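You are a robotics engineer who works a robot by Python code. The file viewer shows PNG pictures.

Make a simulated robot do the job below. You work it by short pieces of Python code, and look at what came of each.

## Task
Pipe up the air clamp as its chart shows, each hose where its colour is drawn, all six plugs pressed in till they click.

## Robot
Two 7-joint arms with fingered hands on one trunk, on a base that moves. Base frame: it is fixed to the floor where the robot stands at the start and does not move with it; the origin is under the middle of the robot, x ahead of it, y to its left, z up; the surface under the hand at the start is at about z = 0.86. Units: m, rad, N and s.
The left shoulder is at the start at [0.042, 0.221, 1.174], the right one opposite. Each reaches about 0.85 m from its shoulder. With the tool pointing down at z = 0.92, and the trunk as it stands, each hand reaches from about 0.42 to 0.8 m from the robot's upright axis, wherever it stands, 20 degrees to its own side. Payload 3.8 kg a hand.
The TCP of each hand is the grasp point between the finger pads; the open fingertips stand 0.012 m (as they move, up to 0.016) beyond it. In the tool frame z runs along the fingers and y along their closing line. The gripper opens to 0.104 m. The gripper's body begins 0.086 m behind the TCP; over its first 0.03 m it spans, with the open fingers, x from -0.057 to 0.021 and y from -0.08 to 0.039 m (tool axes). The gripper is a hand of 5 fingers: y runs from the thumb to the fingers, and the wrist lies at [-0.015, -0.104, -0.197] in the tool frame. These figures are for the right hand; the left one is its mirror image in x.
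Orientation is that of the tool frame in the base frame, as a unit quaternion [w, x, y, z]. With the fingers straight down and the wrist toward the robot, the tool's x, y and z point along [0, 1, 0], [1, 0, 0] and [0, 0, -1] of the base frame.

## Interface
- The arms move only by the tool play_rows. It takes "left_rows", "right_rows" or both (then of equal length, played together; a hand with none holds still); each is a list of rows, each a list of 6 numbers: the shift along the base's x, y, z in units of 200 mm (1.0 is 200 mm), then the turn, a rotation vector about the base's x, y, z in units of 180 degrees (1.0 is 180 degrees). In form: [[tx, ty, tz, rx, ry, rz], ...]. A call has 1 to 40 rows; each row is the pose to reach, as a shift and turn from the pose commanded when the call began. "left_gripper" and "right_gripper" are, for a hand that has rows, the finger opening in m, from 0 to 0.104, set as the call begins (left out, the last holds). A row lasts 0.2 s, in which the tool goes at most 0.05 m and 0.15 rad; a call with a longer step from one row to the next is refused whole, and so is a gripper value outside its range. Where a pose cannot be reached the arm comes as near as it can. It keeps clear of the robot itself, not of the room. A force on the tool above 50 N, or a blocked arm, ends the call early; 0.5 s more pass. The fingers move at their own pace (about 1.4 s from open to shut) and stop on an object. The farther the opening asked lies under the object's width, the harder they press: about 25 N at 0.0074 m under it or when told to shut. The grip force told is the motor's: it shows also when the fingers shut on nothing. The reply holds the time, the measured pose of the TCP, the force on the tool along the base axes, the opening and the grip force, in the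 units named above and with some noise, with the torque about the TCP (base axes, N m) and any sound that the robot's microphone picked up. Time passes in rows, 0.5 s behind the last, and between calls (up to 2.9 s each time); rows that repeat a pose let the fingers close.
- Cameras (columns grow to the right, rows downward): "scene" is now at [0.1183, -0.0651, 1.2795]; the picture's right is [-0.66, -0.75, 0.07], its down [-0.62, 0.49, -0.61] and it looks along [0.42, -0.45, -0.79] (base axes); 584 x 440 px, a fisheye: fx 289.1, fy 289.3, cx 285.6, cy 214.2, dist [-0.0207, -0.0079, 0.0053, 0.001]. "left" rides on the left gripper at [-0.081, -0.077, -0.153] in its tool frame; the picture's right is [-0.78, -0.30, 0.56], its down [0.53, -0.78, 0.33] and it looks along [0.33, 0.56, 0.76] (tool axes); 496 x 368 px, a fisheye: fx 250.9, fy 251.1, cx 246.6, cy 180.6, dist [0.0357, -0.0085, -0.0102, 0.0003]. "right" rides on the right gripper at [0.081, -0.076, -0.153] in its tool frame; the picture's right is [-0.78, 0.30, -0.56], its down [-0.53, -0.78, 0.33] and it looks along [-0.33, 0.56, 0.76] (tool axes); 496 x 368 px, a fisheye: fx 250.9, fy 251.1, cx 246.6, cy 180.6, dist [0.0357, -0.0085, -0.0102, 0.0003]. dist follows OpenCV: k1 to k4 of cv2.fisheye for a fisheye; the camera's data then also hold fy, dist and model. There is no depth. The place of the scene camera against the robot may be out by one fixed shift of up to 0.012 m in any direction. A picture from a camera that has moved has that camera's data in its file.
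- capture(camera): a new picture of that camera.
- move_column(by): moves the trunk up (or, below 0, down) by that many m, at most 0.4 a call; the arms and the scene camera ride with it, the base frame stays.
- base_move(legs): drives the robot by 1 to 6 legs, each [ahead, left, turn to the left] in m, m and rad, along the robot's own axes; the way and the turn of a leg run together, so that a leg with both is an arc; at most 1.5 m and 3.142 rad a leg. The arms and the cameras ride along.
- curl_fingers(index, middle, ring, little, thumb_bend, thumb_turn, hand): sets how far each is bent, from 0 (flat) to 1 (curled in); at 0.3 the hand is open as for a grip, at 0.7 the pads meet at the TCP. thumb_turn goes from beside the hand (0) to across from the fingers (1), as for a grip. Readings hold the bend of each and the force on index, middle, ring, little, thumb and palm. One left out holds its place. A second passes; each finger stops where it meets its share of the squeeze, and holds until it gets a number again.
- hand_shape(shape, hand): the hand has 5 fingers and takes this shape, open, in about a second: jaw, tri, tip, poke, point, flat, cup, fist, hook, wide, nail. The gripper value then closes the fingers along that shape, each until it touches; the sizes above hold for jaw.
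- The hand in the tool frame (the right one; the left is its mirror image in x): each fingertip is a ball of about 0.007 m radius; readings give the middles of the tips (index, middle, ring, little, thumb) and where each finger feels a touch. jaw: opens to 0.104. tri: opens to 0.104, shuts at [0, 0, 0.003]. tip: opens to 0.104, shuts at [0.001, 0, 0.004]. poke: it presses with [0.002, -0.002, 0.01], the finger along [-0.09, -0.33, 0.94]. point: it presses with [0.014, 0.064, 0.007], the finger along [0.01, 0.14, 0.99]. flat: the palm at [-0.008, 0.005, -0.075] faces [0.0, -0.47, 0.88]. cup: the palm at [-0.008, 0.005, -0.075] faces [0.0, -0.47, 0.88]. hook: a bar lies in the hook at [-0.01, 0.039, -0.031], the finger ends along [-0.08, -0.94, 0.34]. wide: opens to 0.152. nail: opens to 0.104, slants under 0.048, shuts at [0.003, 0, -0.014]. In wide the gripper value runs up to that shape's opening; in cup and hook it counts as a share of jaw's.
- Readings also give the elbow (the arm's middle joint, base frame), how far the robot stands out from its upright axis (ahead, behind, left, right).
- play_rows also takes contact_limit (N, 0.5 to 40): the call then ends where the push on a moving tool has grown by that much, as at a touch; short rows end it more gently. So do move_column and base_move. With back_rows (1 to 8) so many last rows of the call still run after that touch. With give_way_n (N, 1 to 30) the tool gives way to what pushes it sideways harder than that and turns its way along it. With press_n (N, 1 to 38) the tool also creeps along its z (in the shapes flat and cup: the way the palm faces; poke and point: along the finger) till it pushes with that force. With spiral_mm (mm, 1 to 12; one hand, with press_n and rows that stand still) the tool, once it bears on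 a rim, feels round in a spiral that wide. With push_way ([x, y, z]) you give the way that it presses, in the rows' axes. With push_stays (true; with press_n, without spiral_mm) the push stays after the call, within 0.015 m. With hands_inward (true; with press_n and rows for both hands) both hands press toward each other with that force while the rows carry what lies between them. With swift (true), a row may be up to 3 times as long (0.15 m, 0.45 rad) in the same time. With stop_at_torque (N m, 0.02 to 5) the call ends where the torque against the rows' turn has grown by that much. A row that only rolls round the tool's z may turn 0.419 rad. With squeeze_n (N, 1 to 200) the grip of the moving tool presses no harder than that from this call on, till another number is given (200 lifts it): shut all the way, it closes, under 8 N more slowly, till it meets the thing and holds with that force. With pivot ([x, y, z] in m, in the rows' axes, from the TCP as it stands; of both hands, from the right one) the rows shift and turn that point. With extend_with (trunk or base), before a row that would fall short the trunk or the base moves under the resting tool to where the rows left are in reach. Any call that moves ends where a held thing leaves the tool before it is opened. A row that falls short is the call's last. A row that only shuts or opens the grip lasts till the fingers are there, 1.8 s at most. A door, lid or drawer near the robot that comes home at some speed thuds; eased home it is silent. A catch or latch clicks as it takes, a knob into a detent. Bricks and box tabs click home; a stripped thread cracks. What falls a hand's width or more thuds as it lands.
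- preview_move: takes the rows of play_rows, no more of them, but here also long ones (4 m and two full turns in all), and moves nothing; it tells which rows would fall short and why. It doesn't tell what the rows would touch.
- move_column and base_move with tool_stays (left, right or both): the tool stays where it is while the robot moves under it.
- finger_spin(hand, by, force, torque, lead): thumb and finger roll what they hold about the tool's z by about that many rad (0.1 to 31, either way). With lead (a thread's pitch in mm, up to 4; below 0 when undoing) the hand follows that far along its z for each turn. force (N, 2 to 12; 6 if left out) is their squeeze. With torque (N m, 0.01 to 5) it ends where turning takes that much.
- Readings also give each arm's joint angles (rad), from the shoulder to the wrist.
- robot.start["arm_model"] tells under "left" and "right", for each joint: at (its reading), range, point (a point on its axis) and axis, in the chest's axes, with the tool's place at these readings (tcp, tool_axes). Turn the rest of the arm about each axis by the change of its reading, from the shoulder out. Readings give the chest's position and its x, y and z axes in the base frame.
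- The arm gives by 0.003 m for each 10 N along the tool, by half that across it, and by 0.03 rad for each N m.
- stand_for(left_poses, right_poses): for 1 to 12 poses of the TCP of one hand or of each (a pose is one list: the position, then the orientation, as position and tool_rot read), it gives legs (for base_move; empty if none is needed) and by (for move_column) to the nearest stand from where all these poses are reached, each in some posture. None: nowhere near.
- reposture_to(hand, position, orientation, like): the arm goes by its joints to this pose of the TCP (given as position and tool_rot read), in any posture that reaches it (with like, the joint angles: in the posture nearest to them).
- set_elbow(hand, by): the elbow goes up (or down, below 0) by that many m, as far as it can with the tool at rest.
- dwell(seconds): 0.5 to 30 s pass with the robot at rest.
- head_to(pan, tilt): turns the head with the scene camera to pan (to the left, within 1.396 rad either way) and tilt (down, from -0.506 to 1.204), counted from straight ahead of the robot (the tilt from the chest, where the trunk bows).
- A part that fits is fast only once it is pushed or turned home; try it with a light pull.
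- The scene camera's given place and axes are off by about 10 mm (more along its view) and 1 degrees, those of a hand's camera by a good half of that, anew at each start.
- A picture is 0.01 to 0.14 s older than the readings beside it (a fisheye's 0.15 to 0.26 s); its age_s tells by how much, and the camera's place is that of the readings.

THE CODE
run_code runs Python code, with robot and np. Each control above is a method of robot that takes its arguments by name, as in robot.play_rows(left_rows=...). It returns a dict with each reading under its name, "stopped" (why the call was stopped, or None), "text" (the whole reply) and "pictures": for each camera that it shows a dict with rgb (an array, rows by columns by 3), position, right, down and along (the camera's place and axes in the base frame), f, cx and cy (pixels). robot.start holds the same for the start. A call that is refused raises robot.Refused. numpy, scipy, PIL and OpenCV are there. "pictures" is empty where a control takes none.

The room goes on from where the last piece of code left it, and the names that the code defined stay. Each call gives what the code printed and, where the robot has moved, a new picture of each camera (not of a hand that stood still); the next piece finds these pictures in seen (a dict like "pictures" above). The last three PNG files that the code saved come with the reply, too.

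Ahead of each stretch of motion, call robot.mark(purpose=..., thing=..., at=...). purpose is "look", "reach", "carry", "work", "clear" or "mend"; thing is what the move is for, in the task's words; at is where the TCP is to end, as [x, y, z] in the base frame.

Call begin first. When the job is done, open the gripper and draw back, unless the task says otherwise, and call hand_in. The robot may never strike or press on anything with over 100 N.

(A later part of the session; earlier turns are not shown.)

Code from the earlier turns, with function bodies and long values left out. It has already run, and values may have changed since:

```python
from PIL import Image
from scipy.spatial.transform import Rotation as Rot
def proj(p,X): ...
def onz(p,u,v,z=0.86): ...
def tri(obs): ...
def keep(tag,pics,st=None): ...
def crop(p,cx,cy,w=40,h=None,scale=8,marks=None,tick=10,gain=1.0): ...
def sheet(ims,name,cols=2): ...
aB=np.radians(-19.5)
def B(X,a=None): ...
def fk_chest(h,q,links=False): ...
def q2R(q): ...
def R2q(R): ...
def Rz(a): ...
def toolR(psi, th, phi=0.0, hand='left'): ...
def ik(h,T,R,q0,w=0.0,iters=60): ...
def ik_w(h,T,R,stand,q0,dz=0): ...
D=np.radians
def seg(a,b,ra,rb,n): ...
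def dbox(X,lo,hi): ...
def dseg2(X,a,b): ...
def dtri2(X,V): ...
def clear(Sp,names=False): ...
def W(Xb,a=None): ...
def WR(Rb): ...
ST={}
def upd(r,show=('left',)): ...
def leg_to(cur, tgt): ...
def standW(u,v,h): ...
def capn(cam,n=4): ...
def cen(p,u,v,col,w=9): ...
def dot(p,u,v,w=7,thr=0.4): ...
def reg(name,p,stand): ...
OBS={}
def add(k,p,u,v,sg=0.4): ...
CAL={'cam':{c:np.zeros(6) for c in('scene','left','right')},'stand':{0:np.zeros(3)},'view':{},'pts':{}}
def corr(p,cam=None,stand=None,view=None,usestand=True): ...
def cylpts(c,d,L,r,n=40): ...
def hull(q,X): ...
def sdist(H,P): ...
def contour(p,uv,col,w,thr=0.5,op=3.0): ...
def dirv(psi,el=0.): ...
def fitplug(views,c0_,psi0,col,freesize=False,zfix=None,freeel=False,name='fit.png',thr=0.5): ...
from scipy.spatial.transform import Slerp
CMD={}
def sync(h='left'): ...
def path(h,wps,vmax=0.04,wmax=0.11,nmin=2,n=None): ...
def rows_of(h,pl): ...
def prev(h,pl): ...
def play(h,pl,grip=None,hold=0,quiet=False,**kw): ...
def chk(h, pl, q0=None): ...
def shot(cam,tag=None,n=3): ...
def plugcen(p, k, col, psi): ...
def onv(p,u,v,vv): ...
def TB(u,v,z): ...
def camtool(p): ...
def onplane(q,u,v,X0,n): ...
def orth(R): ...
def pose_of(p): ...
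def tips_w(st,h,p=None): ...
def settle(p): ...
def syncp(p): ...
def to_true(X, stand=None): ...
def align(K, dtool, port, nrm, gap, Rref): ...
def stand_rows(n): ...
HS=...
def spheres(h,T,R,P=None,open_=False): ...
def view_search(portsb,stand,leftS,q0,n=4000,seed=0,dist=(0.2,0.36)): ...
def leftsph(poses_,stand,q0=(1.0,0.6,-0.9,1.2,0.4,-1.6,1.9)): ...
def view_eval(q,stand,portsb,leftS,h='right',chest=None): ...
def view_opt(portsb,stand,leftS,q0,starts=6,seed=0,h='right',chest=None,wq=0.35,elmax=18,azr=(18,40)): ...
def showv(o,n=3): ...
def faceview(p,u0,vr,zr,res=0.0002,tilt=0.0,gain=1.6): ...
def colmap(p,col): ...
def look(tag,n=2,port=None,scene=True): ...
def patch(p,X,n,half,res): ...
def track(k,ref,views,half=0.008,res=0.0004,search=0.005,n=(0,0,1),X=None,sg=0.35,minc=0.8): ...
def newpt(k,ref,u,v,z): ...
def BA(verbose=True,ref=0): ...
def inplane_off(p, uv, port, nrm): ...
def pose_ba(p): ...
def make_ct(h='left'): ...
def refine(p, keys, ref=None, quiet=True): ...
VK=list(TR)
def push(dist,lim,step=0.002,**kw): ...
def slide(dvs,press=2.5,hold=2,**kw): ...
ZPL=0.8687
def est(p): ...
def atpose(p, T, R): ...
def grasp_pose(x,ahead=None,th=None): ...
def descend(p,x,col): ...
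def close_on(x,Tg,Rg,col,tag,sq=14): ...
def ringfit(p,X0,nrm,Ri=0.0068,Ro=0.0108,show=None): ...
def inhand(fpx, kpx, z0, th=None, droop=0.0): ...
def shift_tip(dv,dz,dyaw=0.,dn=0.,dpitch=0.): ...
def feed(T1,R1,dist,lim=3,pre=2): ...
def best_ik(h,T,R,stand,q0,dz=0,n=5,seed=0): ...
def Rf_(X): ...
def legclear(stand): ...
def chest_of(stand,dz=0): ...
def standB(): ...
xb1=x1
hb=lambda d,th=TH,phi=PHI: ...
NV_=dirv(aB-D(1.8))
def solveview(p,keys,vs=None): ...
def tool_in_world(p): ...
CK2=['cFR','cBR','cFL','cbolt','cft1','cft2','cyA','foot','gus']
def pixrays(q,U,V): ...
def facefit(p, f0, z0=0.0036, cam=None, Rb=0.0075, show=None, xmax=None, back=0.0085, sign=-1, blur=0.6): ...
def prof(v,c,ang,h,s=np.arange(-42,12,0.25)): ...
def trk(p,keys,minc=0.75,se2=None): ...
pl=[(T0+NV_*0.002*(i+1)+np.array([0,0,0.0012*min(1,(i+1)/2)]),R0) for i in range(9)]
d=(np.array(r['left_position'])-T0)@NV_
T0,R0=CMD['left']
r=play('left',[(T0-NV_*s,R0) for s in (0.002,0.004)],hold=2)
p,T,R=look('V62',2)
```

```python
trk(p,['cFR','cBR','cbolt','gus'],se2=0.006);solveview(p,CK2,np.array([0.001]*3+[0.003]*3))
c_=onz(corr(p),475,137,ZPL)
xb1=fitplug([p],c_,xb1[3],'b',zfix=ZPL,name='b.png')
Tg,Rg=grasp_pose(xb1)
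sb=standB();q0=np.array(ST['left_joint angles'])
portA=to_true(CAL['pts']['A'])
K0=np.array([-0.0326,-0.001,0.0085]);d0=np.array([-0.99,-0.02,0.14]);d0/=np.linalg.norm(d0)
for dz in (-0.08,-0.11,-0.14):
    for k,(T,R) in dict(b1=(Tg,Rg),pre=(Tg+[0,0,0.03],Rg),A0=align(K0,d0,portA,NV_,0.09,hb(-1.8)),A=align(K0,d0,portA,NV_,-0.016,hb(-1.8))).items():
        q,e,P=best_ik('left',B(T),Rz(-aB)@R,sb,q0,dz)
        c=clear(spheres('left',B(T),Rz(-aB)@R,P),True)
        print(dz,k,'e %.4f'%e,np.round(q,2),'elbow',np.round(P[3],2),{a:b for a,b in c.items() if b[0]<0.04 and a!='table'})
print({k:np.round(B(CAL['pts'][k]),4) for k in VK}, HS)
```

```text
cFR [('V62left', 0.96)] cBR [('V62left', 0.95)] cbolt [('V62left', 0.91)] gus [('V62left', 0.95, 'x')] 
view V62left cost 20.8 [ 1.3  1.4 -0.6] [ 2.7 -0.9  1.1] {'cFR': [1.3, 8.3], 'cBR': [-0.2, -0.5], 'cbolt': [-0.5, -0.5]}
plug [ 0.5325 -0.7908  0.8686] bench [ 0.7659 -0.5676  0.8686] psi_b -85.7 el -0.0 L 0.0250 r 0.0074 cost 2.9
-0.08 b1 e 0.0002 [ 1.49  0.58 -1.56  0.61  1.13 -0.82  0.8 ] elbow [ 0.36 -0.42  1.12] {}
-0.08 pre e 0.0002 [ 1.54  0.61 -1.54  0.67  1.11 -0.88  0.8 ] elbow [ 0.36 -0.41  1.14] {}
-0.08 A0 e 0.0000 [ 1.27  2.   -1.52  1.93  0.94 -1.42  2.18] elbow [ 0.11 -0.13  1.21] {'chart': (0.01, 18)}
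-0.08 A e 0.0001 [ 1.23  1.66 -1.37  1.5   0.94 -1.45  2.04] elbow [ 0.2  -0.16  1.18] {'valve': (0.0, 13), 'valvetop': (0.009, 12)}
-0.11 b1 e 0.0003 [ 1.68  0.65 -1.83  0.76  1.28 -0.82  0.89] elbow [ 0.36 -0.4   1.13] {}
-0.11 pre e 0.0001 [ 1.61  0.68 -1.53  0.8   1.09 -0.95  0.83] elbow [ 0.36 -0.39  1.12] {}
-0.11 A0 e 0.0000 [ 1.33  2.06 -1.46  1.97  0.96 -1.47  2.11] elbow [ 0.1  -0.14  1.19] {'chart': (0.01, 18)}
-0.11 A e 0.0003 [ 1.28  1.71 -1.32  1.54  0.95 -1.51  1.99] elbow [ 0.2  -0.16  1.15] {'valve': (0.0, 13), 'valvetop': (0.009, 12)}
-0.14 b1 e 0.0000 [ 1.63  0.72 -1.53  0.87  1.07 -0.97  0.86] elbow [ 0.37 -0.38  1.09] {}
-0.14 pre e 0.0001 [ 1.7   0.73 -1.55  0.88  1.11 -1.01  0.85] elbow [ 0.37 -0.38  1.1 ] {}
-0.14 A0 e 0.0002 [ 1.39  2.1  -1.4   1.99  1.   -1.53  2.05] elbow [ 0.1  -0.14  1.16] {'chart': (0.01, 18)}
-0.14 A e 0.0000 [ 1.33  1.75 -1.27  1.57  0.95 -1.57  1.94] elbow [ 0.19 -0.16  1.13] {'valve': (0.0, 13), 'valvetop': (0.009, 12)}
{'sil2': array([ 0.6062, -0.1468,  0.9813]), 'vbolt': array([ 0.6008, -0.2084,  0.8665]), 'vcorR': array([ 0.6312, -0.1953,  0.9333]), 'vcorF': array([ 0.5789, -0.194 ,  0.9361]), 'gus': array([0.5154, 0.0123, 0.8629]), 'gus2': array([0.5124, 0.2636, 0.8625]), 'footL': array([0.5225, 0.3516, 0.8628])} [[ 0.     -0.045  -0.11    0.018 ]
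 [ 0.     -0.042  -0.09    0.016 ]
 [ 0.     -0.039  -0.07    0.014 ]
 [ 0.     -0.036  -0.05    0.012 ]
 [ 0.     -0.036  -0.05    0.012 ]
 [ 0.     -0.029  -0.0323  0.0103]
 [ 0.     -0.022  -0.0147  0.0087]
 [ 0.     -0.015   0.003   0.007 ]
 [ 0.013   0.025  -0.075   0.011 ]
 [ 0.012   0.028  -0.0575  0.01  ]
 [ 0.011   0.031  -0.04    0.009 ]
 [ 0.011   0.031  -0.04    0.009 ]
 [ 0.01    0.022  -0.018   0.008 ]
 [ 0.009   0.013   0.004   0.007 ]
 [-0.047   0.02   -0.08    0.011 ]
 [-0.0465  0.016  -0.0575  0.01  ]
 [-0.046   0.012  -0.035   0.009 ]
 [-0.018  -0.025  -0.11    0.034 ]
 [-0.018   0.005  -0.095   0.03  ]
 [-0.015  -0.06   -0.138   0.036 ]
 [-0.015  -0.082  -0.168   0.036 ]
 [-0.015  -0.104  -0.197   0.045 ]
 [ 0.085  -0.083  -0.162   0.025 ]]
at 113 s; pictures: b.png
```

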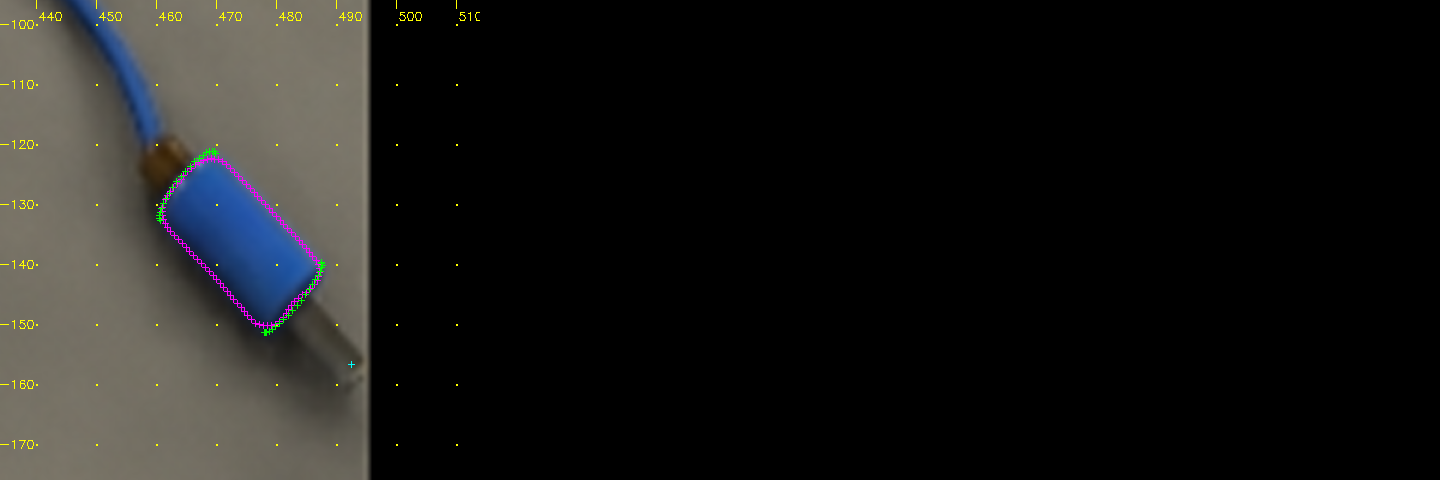

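```python
OBS['cFR']=[o for o in OBS['cFR'] if o[0]!='V62left']
T0,R0=CMD['left']
robot.mark(purpose='clear',thing='blue hose plug in CLAMP',at=[float(v) for v in T0+[0,0,0.06]])
r=play('left',[(T0+[0,0,0.0],R0),(T0+[0,0,0.001],R0)],grip=0.028,quiet=True);print(r['left_opening'],r['stopped'])
Te=np.array(r['left_position']);print(B(Te),B(T0))
DZ=0.11
hi=Tg+[0,0,0.03+DZ]
Rm=Slerp([0,1],Rot.from_matrix([R0,Rg]))
pl=path('left',[(T0-NV_*0.003+[0,0,0.035],R0),(TB(0.565,-0.562,1.0),Rm(0.15).as_matrix()),(TB(0.68,-0.565,1.02),Rm(0.6).as_matrix()),(hi,Rg)],vmax=0.036,wmax=0.13)
chk('left',pl);rp=prev('left',pl)
```

```text
0.0288 None
[ 0.5428 -0.5602  0.9104] [ 0.5427 -0.5583  0.9098]
ik err 0.0003 q end [ 1.5   0.47 -1.46  0.41  1.15 -0.88  0.63] {'cyl': (0.01, 13, 0), 'table': (0.054, 7, 0)}
preview: every row is in reach
left fingertips at the last pose, as now bent (base frame): [[0.551, -0.803, 1.011], [0.556, -0.786, 1.011], [0.532, -0.758, 1.067], [0.534, -0.747, 1.073], [0.512, -0.784, 1.01]]
at 115 s; pictures: scene, left
```

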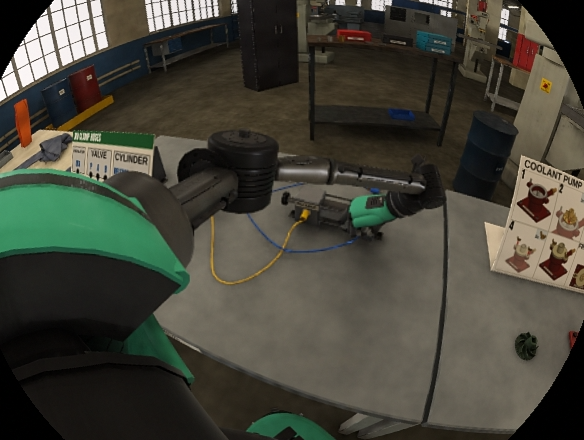

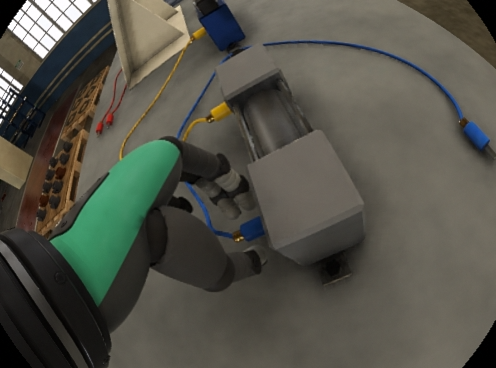

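```python
robot.mark(purpose='reach',thing='blue hose plug (second end)',at=[float(v) for v in Tg])
r=play('left',pl)
r=robot.move_column(by=-DZ);upd(r,('left',));print(r['trunk travel left (down, up)'],r['chest position'],r['right_position'])
sync('left');print(B(CMD['left'][0]),B(Tg))
p,T,R=look('V63',3);print(B(T))
x=fitplug([p],xb1[:3],xb1[3],'b',zfix=ZPL,name='b.png')
```

```text
t=118.4 stopped=None
left pos [ 0.5322 -0.7898  1.0143] bench [ 0.7653 -0.5668  1.0143] F [0.0, 0.4, -0.2] Fb [-0.1  0.4 -0.2] T [0.01, 0.01, -0.05] open 0.0287 grip 0.1 ff [0.0, 0.0, 0.0, 0.1, 0.1, 0.0]
   q [1.489, 0.464, -1.421, 0.403, 1.119, -0.892, 0.621] elbow_b [ 0.342 -0.447  1.231]
{"left joints allow a turn about the tool's z of": [0.349, -0.175], 'stops so far': 1}
   n=15 err_b [-0.0005 -0.0031  0.0013] rot [-0.     0.001  0.001]
t=120.3 stopped=None
left pos [ 0.5336 -0.7878  0.9056] bench [ 0.766  -0.5645  0.9056] F [-0.4, 0.5, -0.3] Fb [-0.5  0.3 -0.3] T [-0.03, -0.02, 0.0] open 0.0287 grip 0.1 ff [0.0, 0.1, 0.0, 0.1, 0.0, 0.0]
   q [1.283, 0.585, -0.696, 0.852, 0.543, -1.155, 0.648] elbow_b [ 0.358 -0.406  1.057]
{'stops so far': 1}
[-0.222, 0.234] [-0.2588, -0.5538, 1.149] [-0.3597, -1.0463, 1.2077]
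[ 0.766  -0.5645  0.9056] [ 0.7658 -0.5637  0.873 ]
[ 0.7687 -0.5644  0.9058]
plug [ 0.5404 -0.7914  0.8685] bench [ 0.7736 -0.5657  0.8685] psi_b -87.0 el -0.0 L 0.0249 r 0.0075 cost 6.3
at 120 s; pictures: scene, right, left, b.png
```

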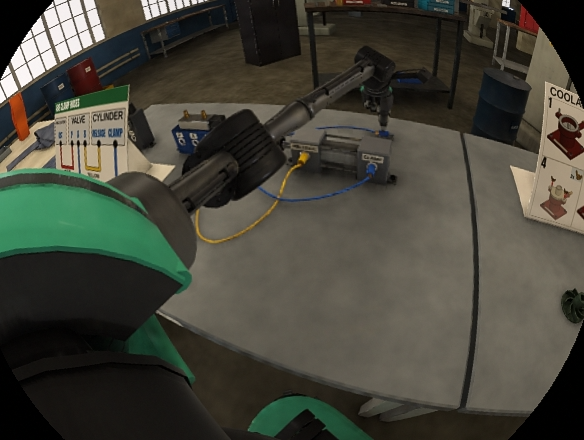

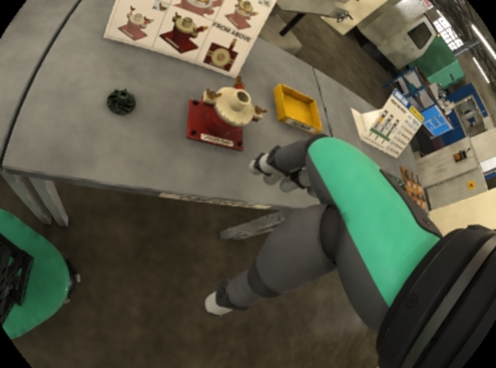

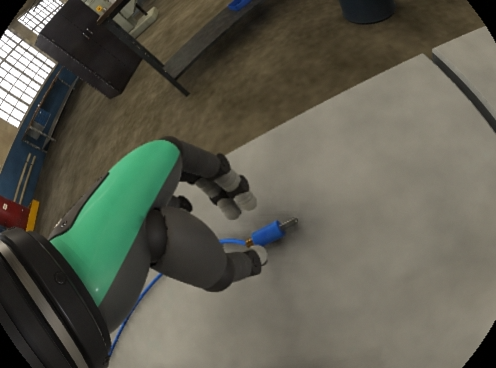

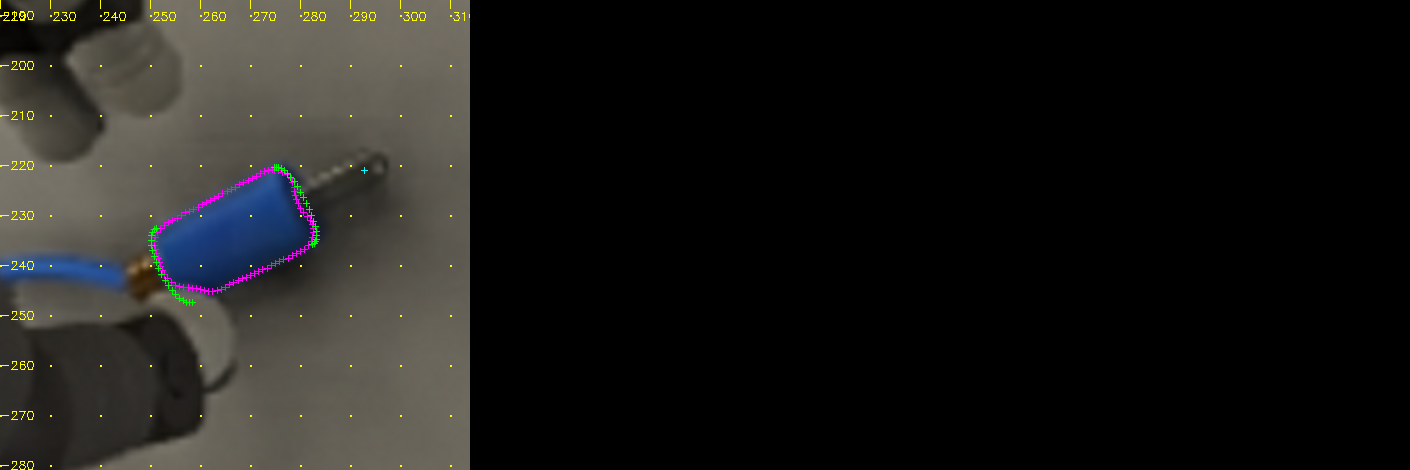

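```python
AHEAD=0.004
Te,Re=est(p)
x=fitplug([atpose(p,Te,Re)],x[:3],x[3],'b',zfix=ZPL,name=None)
x[:3]-=0.001*dirv(aB)
Tg,Rg=grasp_pose(x);CMD['left']=(Te,Re)
n=7;sl=Slerp([0,1],Rot.from_matrix([Re,Rg]))
pl=[(np.r_[(Te+(Tg-Te)*min(1,2.0*(i+1)/n))[:2],Te[2]+(Tg[2]-0.003-Te[2])*(i+1)/n],sl(min(1,2.0*(i+1)/n)).as_matrix()) for i in range(n)]
r=play('left',pl,contact_limit=3)
p,T,R=look('V64',2);Te,Re=est(p);print(B(Te))
Te[2]=0.8728;x=fitplug([atpose(p,Te,Rg)],x[:3],x[3],'b',zfix=ZPL,name='b.png');print('plug in tool',Rg.T@(to_true(x[:3])-Te))
```

```text
plug [ 0.539  -0.7911  0.8685] bench [ 0.7722 -0.5658  0.8685] psi_b -86.9 el -0.0 L 0.0249 r 0.0075 cost 6.4
t=122.4 stopped=stopped in row 7 (left hand): the force on the tool changed by as much as was asked; the commanded pose now lies on the row's line, as far along as the tool got
left pos [ 0.5392 -0.7869  0.8732] bench [ 0.7709 -0.5618  0.8732] F [-0.3, 0.4, 0.7] Fb [-0.4  0.3  0.7] T [0.0, -0.02, 0.0] open 0.0288 grip 0.0 ff [0.1, 0.0, 0.2, 0.0, 0.5, 0.0]
   q [1.258, 0.559, -0.693, 0.768, 0.55, -1.065, 0.6] elbow_b [ 0.355 -0.413  1.047]
{'left_touch': [None, None, None, None, [-0.0039, -0.0247, 0.012]], "left joints allow a turn about the tool's z of": [0.698, -0.524], 'stops so far': 1, 'stopped in row 7 (left hand)': "the force on the tool changed by as much as was asked; the commanded pose now lies on the row's line, as far along as the tool got"}
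   n=7 err_b [-0.0001 -0.0001  0.0032] rot [-0.001  0.002 -0.001]
[ 0.7716 -0.5622  0.8726]
plug [ 0.5373 -0.7922  0.8677] bench [ 0.7709 -0.5675  0.8677] psi_b -86.7 el -0.0 L 0.0245 r 0.0075 cost 6.1
plug in tool [-0.0048 -0.0015  0.0053]
at 122 s; pictures: scene, left, b.png
```

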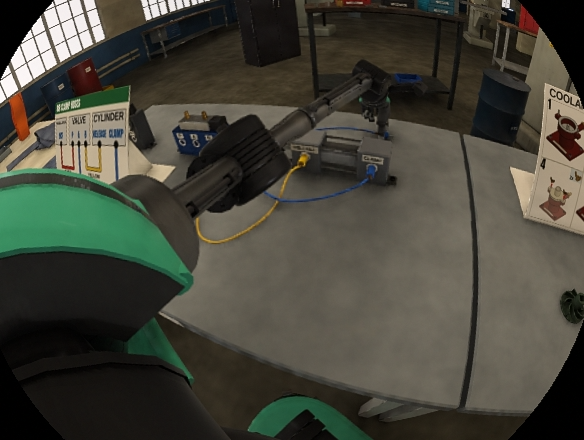

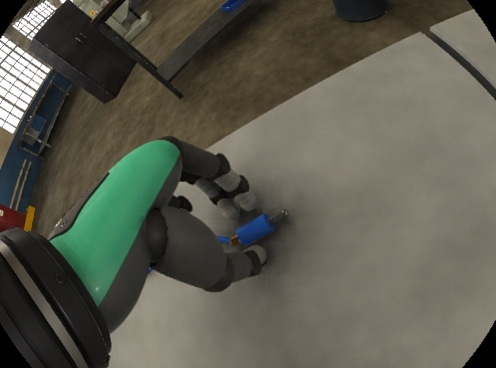

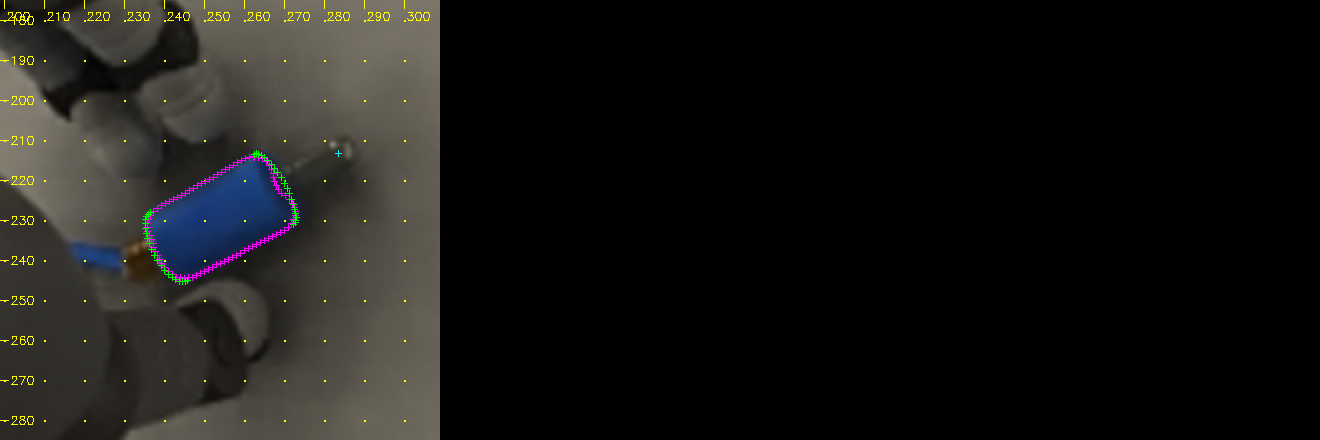

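```python
CMD['left']=(Te,Rg)
d=-0.0008*Rg[:,0]-0.0005*Rg[:,1];d[2]=-0.0015
r=play('left',[(Te+d,Rg)],grip=0.0,hold=3,squeeze_n=14);print(r['left_fingertips'])
p,T,R=look('V65',3);V65=p;ims=[];facefit(p,(267,221.5),show=ims,back=0.008)
sheet([crop(p,262,222,40,25,15,gain=1.5,tick=5)],'a.png',1)
```

```text
t=123.7 stopped=None
left pos [ 0.5368 -0.7865  0.8718] bench [ 0.7685 -0.5622  0.8718] F [-0.9, 1.1, 2.1] Fb [-1.2  0.7  2.1] T [0.0, 0.06, -0.01] open 0.0103 grip 14.1 ff [2.7, 1.9, 0.0, 0.0, 6.2, 0.1]
   q [1.253, 0.562, -0.693, 0.777, 0.548, -1.066, 0.607] elbow_b [ 0.354 -0.411  1.05 ]
{'left_mean force': [-0.7, 0.28, 2.27], 'left_touch': [[-0.0095, 0.0071, 0.0053], [0.0066, 0.0067, 0.0038], None, None, [-0.0016, -0.0085, 0.0055]], 'right_mean force': [0.15, 0.11, 0.24], "left joints allow a turn about the tool's z of": [0.698, -0.524], 'stops so far': 1}
   n=4 err_b [-0.0026  0.0009  0.0005] rot [-0.001  0.002 -0.001]
[[-0.0094, 0.0124, 0.0046], [0.0095, 0.0122, 0.0037], [0.025, -0.007, -0.0564], [0.0359, -0.0086, -0.0617], [-0.0002, -0.0144, 0.0032]]
V65left front [-0.019  -0.0015  0.005 ] px [268.9 220.7] tip px [286.8 210.1] yaw 2.3 pitch(tool) 4.2 +-0.5 r 0.0075 cost 223
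at 124 s; pictures: scene, left, a.png
```

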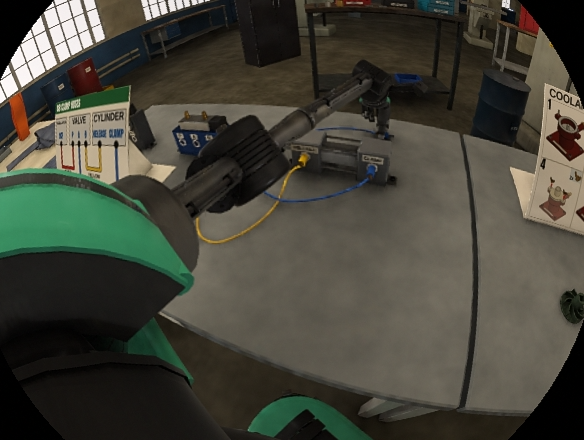

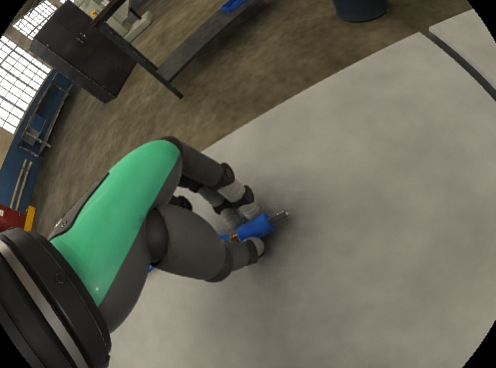

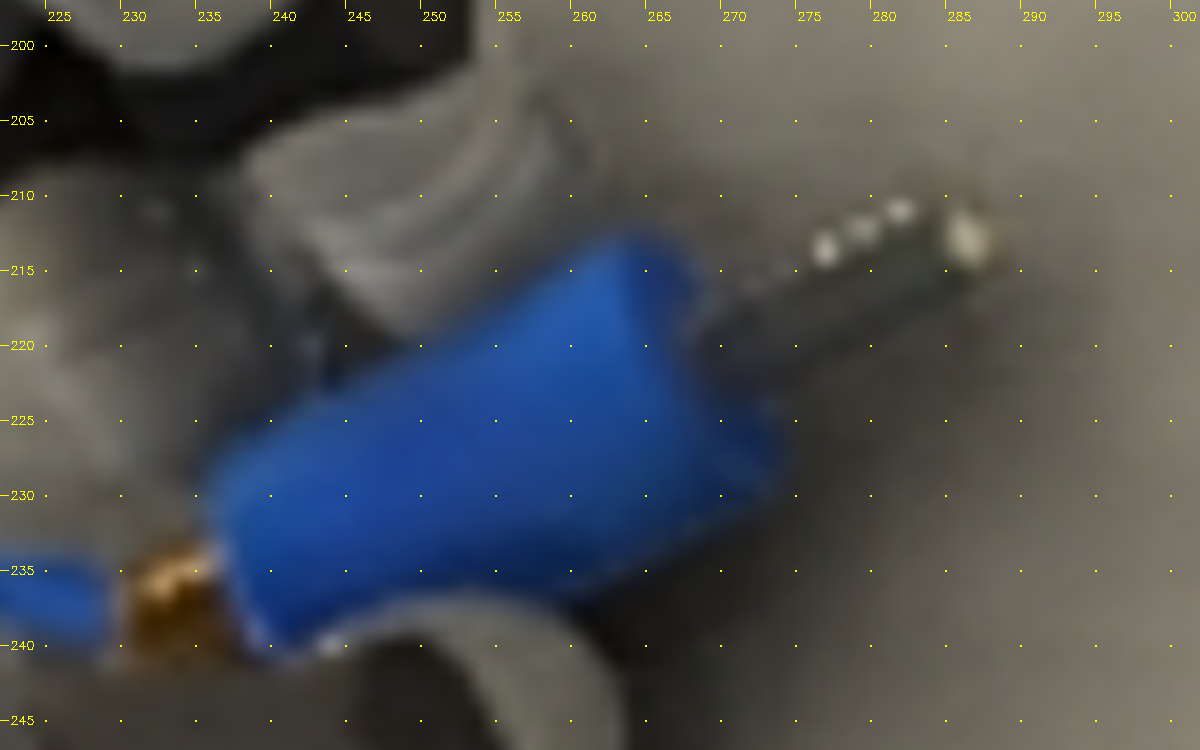

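```python
T0,R0=est(p);CMD['left']=(T0,R0)
Kt=np.array([-0.0342,-0.002,0.0075]);dt=np.array([-0.995,-0.02,0.1]);dt/=np.linalg.norm(dt)
NV_=dirv(aB-D(1.7));lat=np.cross([0,0,1.],NV_)
portA=to_true(CAL['pts']['A'])
Tl,Rl=align(Kt,dt,portA,NV_,0.09,hb(-1.7));Tl=Tl-lat*0.015+[0,0,0.004];print(B(Tl))
wps=[(T0+[0,0,0.03],R0),(TB(0.72,-0.43,1.02),hb(-68)),(TB(0.59,-0.30,1.075),hb(-42)),(TB(0.42,-0.25,1.07),hb(-18)),(TB(0.36,-0.20,1.0),hb(-8)),(TB(0.40,-0.15,0.935),hb(-3,D(5))),(Tl,Rl)]
pl=path('left',wps,vmax=0.036,wmax=0.12);print(len(pl));chk('left',pl)
Tn,Rn=align(Kt,dt,portA,NV_,0.008,Rl);Te_,_=align(Kt,dt,portA,NV_,-0.016,Rl)
rp=prev('left',pl+[(Tn,Rn),(Te_,Rn)])
```

```text
[ 0.4517 -0.1275  0.9124]
25
ik err 0.0002 q end [ 1.    2.08 -1.24  1.97  1.09 -1.4   2.17] {'chart': (0.024, 18, 24), 'table': (0.017, 7, 0)}
preview: every row is in reach
left fingertips at the last pose, as now bent (base frame): [[0.5, -0.288, 0.905], [0.483, -0.282, 0.904], [0.455, -0.294, 0.961], [0.444, -0.291, 0.966], [0.482, -0.309, 0.904]]
at 124 s; pictures: scene
```

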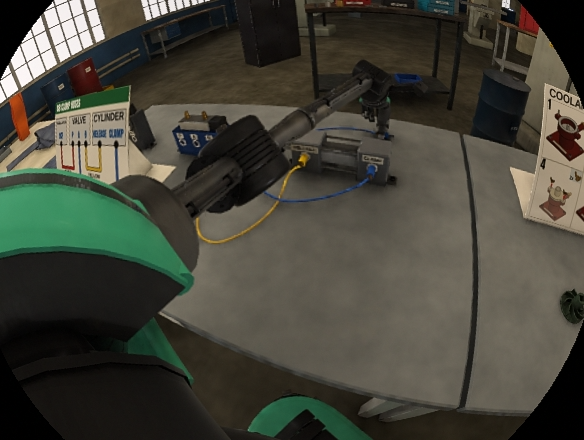

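```python
robot.mark(purpose='carry',thing='blue hose plug to valve A',at=[float(v) for v in Tn])
r=play('left',pl,hold=1);print(r['left_fingertips'])
p,T,R=look('V66',4);V66=p
q=corr(p)
Image.fromarray(crop(p,248,184,248,184,2.2,marks=[tuple(proj(q,CAL['pts'][k])) for k in VK+['A','B','P','foot']],tick=50,gain=1.3)).save('c.png')
ims=[];F_,K_,d_=facefit(p,(268.7,221.5),show=ims,back=0.008)
sheet([crop(p,262,222,40,25,15,gain=1.5,tick=5)],'a.png',1)
ims=[]
for k in 'AP':
    u_,o_=ringfit(p,CAL['pts'][k],NV_,show=ims);print(k,proj(q,CAL['pts'][k]),u_,o_)
sheet(ims,'b.png',2)
```

```text
t=129.4 stopped=None
left pos [ 0.3828 -0.2755  0.9116] bench [ 0.4528 -0.1319  0.9116] F [0.7, 0.3, -0.8] Fb [ 0.6  0.5 -0.8] T [-0.02, -0.02, 0.0] open 0.0099 grip 10.1 ff [4.5, 5.0, 0.0, 0.0, 8.6, 0.1]
   q [1.018, 2.066, -1.243, 1.979, 1.082, -1.426, 2.175] elbow_b [ 0.128 -0.149  1.222]
{'left_touch': [[-0.0081, 0.0062, 0.0037], [0.0054, 0.0067, 0.0046], None, None, [0.0007, -0.0082, 0.0046]], "left joints allow a turn about the tool's z of": [6.283, -1.222], 'stops so far': 1}
   n=26 err_b [ 0.0011 -0.0044 -0.0008] rot [ 0.003  0.006 -0.004]
[[-0.0083, 0.0107, 0.0043], [0.0095, 0.0115, 0.0027], [0.0246, -0.0049, -0.065], [0.0365, -0.0049, -0.0712], [-0.0002, -0.0121, 0.0026]]
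V66left front [-0.019  -0.0017  0.0057] px [269.4 221.2] tip px [288.5 213.4] yaw -5.9 pitch(tool) 6.2 +-0.4 r 0.0074 cost 361
A [381.9082 136.3411] [381.26   135.9112] [ 0.001  -0.0006  0.0072  0.0113]
P [348.7926  96.6486] [348.2087  96.4123] [ 0.0013 -0.0008  0.0072  0.0109]
at 129 s; pictures: scene, left, c.png, a.png, b.png
```

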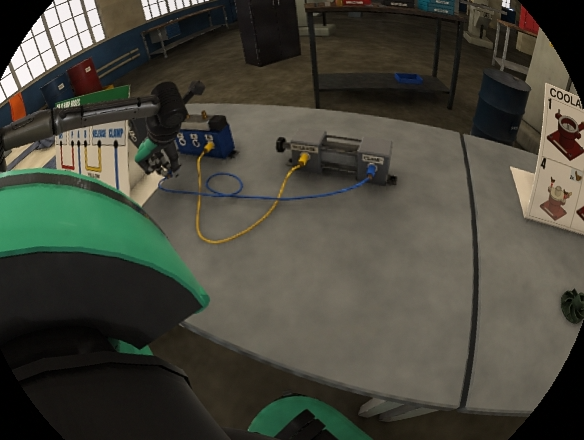

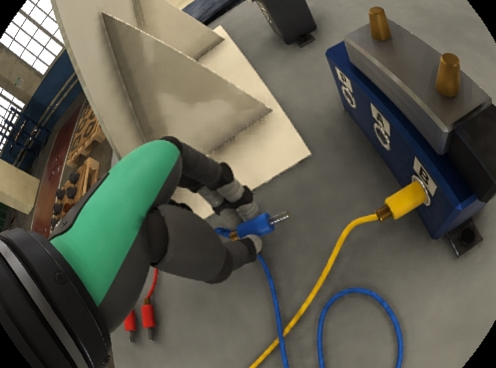

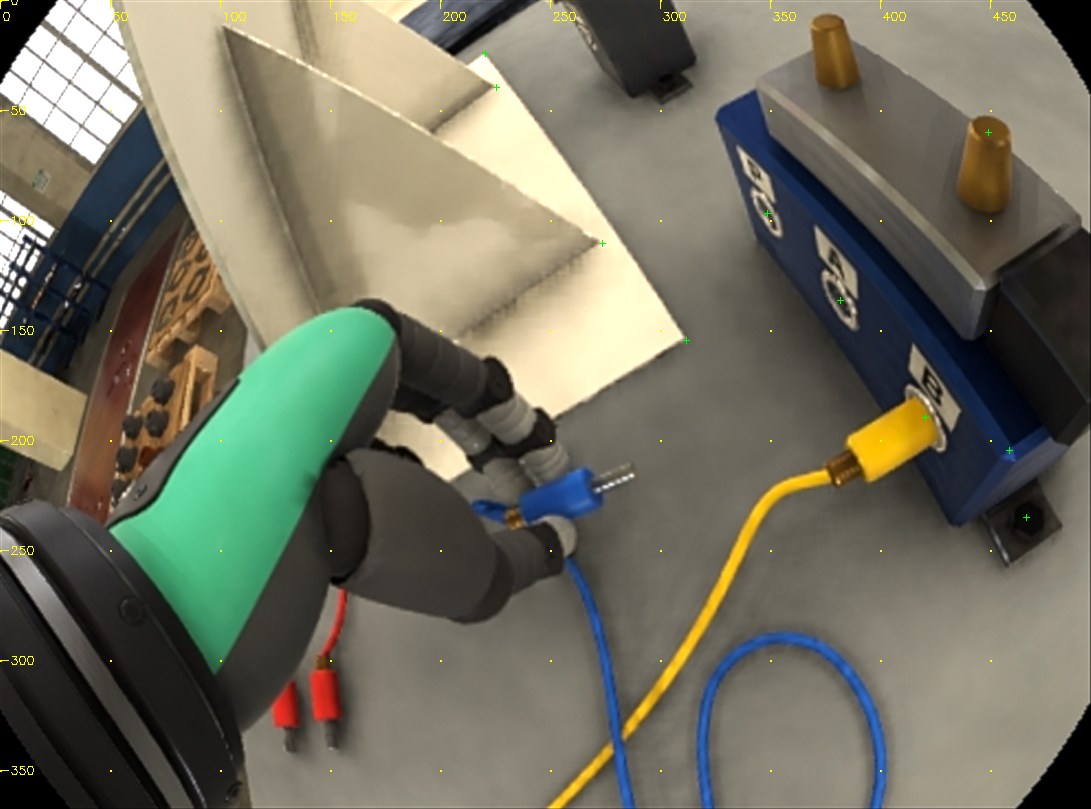

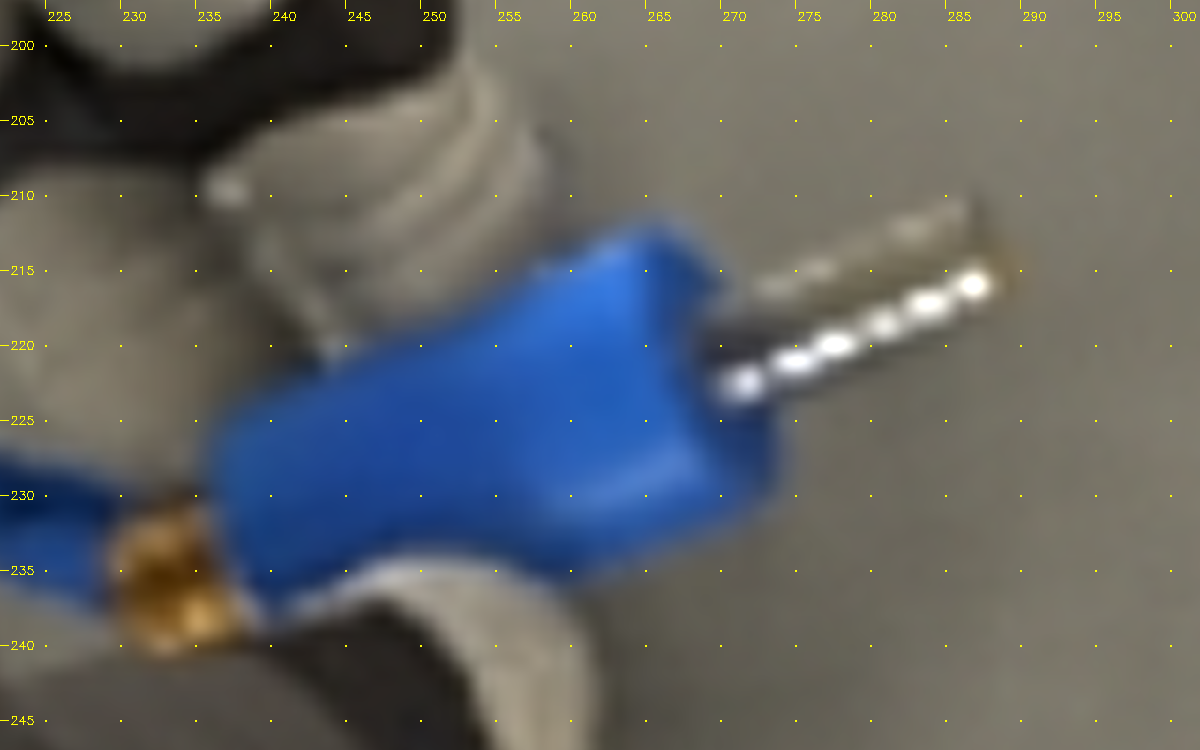

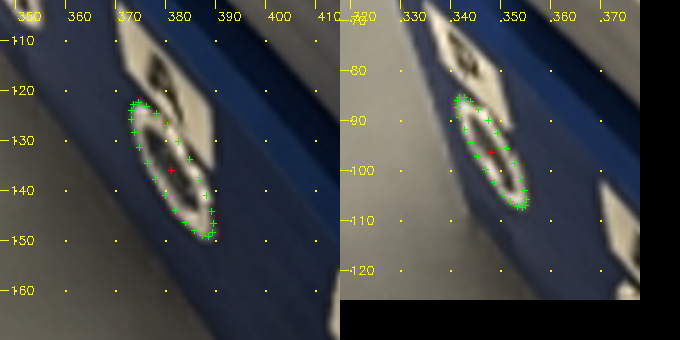

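```python
for k in 'AP':
    u_,o_=ringfit(p,CAL['pts'][k],NV_);add(k,p,*u_,0.3)
trk(p,VK+['foot'],minc=0.72)
print({k:[o[0] for o in OBS[k]] for k in VK+['A','P','OUT']})
Image.fromarray(crop(p,410,110,85,110,4.3,gain=1.5,tick=10)).save('a.png')
BA(1);CTM=CT=make_ct()
for k in ['A','B','P','OUT']+VK: print(k,B(CAL['pts'][k]))
print(B(CAL['view']['V66left'][:3]),B(CAL['view']['V66left'][3:]))
```

```text
sil2 [('V66left', 0.75)] vbolt [('V66left', 0.87)] vcorR [] vcorF [('V66left', 0.61, 'x')] gus [('V66left', 0.98)] gus2 [('V66left', 0.99)] footL [('V66left', 0.99)] foot [('V66left', 0.89)] 
{'sil2': ['V12left', 'V5left', 'V6left', 'V9left', 'V13left', 'V14left', 'V15left', 'V16left', 'V17left', 'V18left', 'V19left', 'V20left', 'V21left', 'V22left', 'V66left'], 'vbolt': ['V12left', 'V5left', 'V6left', 'V7left', 'V8left', 'V9left', 'V10left', 'V11left', 'V13left', 'V14left', 'V15left', 'V5scene', 'V6scene', 'V8scene', 'V16left', 'V17left', 'V18left', 'V19left', 'V20left', 'V21left', 'V22left', 'V27left', 'V66left'], 'vcorR': ['V12left', 'V5left', 'V6left', 'V7left', 'V8left', 'V9left', 'V10left', 'V11left', 'V13left', 'V14left', 'V15left', 'V16left', 'V17left', 'V18left', 'V19left', 'V20left', 'V21left', 'V22left', 'V47left'], 'vcorF': ['V12left', 'V6left', 'V7left', 'V8left', 'V9left', 'V10left', 'V11left', 'V13left', 'V14left', 'V15left', 'V16left', 'V17left', 'V18left', 'V19left', 'V20left', 'V21left', 'V22left'], 'gus': ['V2left', 'V2scene', 'V5left', 'V6left', 'V7left', 'V8left', 'V9left', 'V10left', 'V11left', 'V12left', 'V13left', 'V14left', 'V15left', 'V16left', 'V17left', 'V18left', 'V19left', 'V20left', 'V21left', 'V22left', 'V27left', 'V28left', 'V29left', 'V30left', 'V31left', 'V32left', 'V52left', 'V47left', 'V55left', 'V56left', 'V57left', 'V58left', 'V59left',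 'V60left', 'V66left'], 'gus2': ['V5left', 'V2left', 'V6left', 'V7left', 'V8left', 'V9left', 'V10left', 'V11left', 'V12left', 'V13left', 'V14left', 'V15left', 'V16left', 'V17left', 'V18left', 'V19left', 'V20left', 'V21left', 'V22left', 'V47left', 'V66left'], 'footL': ['V5left', 'V2left', 'V6left', 'V7left', 'V8left', 'V9left', 'V10left', 'V11left', 'V12left', 'V13left', 'V14left', 'V15left', 'V16left', 'V17left', 'V18left', 'V19left', 'V20left', 'V21left', 'V22left', 'V47left', 'V66left'], 'A': ['V5left', 'V2scene', 'A0scene', 'A0right', 'A0left', 'V66left'], 'P': ['V5left', 'V2scene', 'A0right', 'A0left', 'V66left'], 'OUT': ['A0left', 'V2scene', 'V5left']}
A0scene rms 0.35 [('chBR', [1.4, -0.1])] [-0.2  0.9  0.6  1.  -0.   0.5]
V26left rms 0.64 [('cyB', [1.9, -0.2])] [ 0.7 -0.2  0.7  0.6 -0.9  1.6]
V31left rms 1.71 [('cyA', [2.1, 2.9]), ('cyB', [-3.3, -0.6])] [-1.2  0.1 -1.5  0.9 -0.8  1.7]
V55left rms 0.51 [('cyC', [-0.3, -1.5])] [ 0.4  0.2  0.6  0.3 -2.9 -0. ]
cost 232.6 zt 0.8608 +- 0.0006 left cam [-0.0011 -0.0042 -0.     -0.01   -0.0014 -0.0062] {1: array([ 0.0009,  0.0003, -0.0012]), 2: array([ 0.0007,  0.0001, -0.0005]), 0: array([0., 0., 0.])}
A [ 0.5775 -0.1174  0.9042]
B [ 0.5762 -0.167   0.9042]
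P [ 0.579  -0.0675  0.9042]
OUT [0.5857 0.1529 0.9039]
sil2 [ 0.6063 -0.1476  0.9818]
vbolt [ 0.6009 -0.2088  0.8669]
vcorR [ 0.6312 -0.1957  0.9335]
vcorF [ 0.579  -0.1945  0.9364]
gus [0.5154 0.0123 0.8628]
gus2 [0.5123 0.264  0.8625]
footL [0.5224 0.3527 0.8626]
[ 0.0001  0.0002 -0.001 ] [-0.0009 -0.0004  0.0001]
at 129 s; pictures: a.png
```

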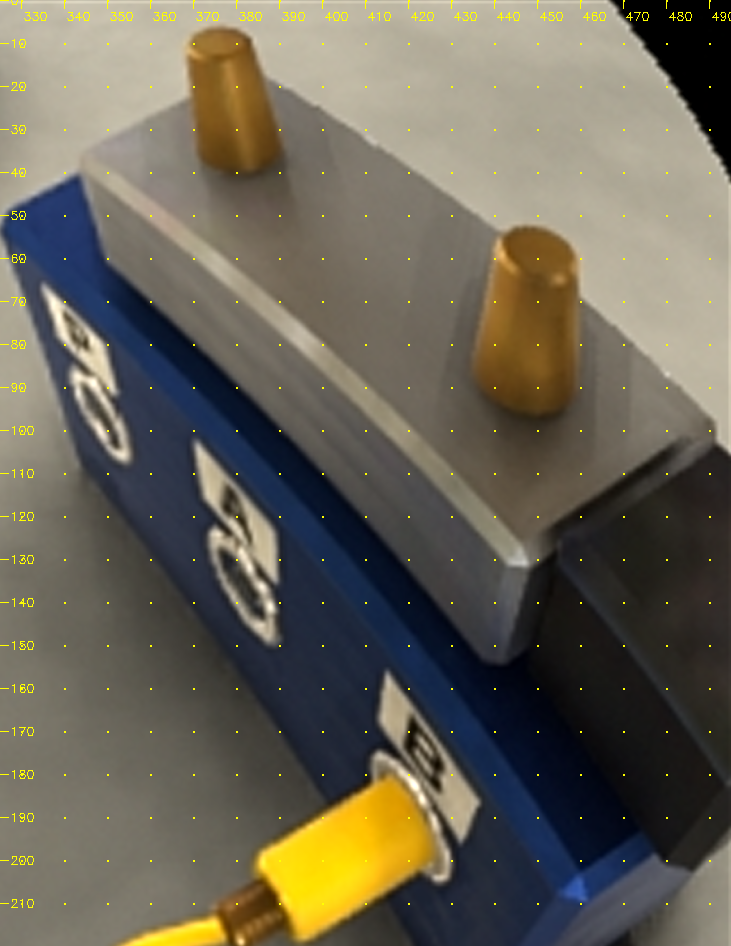

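```python
def held(p,tip_px=None,f0=(268.5,221.5),z0=0.0045,pitch=None):
    F,K,d=facefit(p,f0,z0=z0,back=0.008)
    pt=np.arctan2(d[2],-d[0]) if pitch is None else pitch
    n=np.array([np.sin(pt),0,np.cos(pt)]);X0=np.array([0,0,z0])
    F=onplane(CT,*proj(CT,F),X0,n);K=onplane(CT,*(proj(CT,K) if tip_px is None else tip_px),X0,n);d=(K-F)/np.linalg.norm(K-F);K=F+0.0156*d
    print('  held: tip',np.round(K,4),'yaw %.1f pitch %.1f'%(np.degrees(np.arctan2(d[1],-d[0])),np.degrees(pt)));return K,d
Kt,dt=held(p,(288.1,213.2))
portA=to_true(CAL['pts']['A']);PT=CAL['pts']['A']
Tw,Rw=tool_in_world(p);print('solved tool',B(to_true(Tw)),'cmd',B(CMD['left'][0]),'reading',B(np.array(ST['left_position'])))
Tc=to_true(Tw);CMD['left']=(Tc,CMD['left'][1])
Tn,Rn=align(Kt,dt,portA,NV_,0.007,hb(-1.7));print(B(Tn),np.degrees(B(Rot.from_matrix(Rn@hb(-1.7).T).as_rotvec())))
mid_=(Tc+Tn)/2;mid_=mid_+lat*0.75*((Tn-mid_)@lat)
pl=path('left',[(mid_,Rn),(Tn,Rn)],vmax=0.018,wmax=0.08);chk('left',pl)
r=play('left',pl,hold=1)
p,T,R=look('V67',4);V67=p
trk(p,VK+['foot'],minc=0.72)
solveview(p,VK+['foot'],np.array([0.001]*3+[0.003]*3))
q=corr(p);mk=[tuple(proj(q,PT-NV_*s))+((255,0,0),) for s in (0,0.007,0.014,0.0226,0.035,0.047)]
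Image.fromarray(crop(p,265,222,40,25,15,gain=1.6,tick=5,marks=mk)).save('a.png')
Image.fromarray(crop(p,248,184,248,184,2.2,marks=[tuple(proj(q,CAL['pts'][k])) for k in VK+['A','B','P','foot']],tick=50,gain=1.3)).save('c.png')
```

```text
V66left front [-0.0187 -0.0013  0.0065] px [269.4 221.2] tip px [288.4 213.4] yaw -6.0 pitch(tool) 6.2 +-0.4 r 0.0074 cost 355
  held: tip [-0.0341 -0.0027  0.0082] yaw -5.0 pitch 6.2
solved tool [ 0.4532 -0.13    0.909 ] cmd [ 0.4517 -0.1275  0.9124] reading [ 0.4528 -0.1319  0.9116]
[ 0.5347 -0.1166  0.9086] [-0.0847 -2.8551  4.8644]
ik err 0.0002 q end [ 1.01  1.79 -1.11  1.61  1.04 -1.52  2.07] {'chart': (0.027, 18, 0), 'valve': (0.026, 13, 6), 'valvetop': (0.035, 12, 6), 'table': (0.038, 7, 0)}
t=131.3 stopped=None
left pos [ 0.462  -0.2856  0.9126] bench [ 0.5308 -0.115   0.9126] F [0.3, -0.4, 0.8] Fb [ 0.4 -0.3  0.8] T [-0.03, -0.01, -0.05] open 0.0099 grip 9.3 ff [4.5, 5.1, 0.1, 0.0, 8.4, 0.1]
   q [0.997, 1.803, -1.11, 1.621, 1.042, -1.515, 2.072] elbow_b [ 0.189 -0.159  1.179]
{'left_touch': [[-0.008, 0.0052, 0.0047], [0.006, 0.0066, 0.0044], None, None, [-0.0003, -0.008, 0.0039]], "left joints allow a turn about the tool's z of": [1.396, -1.745], 'stops so far': 1}
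   n=8 err_b [-0.0039  0.0016  0.004 ] rot [ 0.005  0.002 -0.006]
sil2 [('V67left', 0.42, 'x')] vbolt [('V67left', 0.68, 'x')] vcorR [('V67left', 0.97)] vcorF [('V67left', 0.87)] gus [('V67left', 0.89)] gus2 [('V67left', 0.98)] footL [('V67left', 0.99)] foot [('V67left', 0.16, 'x')] 
view V67left cost 1.7 [ 0.9 -0.  -0.6] [ 1.5 -0.2 -0.3] {'vcorR': [-0.2, 0.5], 'vcorF': [0.4, -0.4], 'gus': [-0.1, -0.1], 'gus2': [0.0, -0.1], 'footL': [-0.1, 0.1]}
at 131 s; pictures: scene, left, a.png, c.png
```

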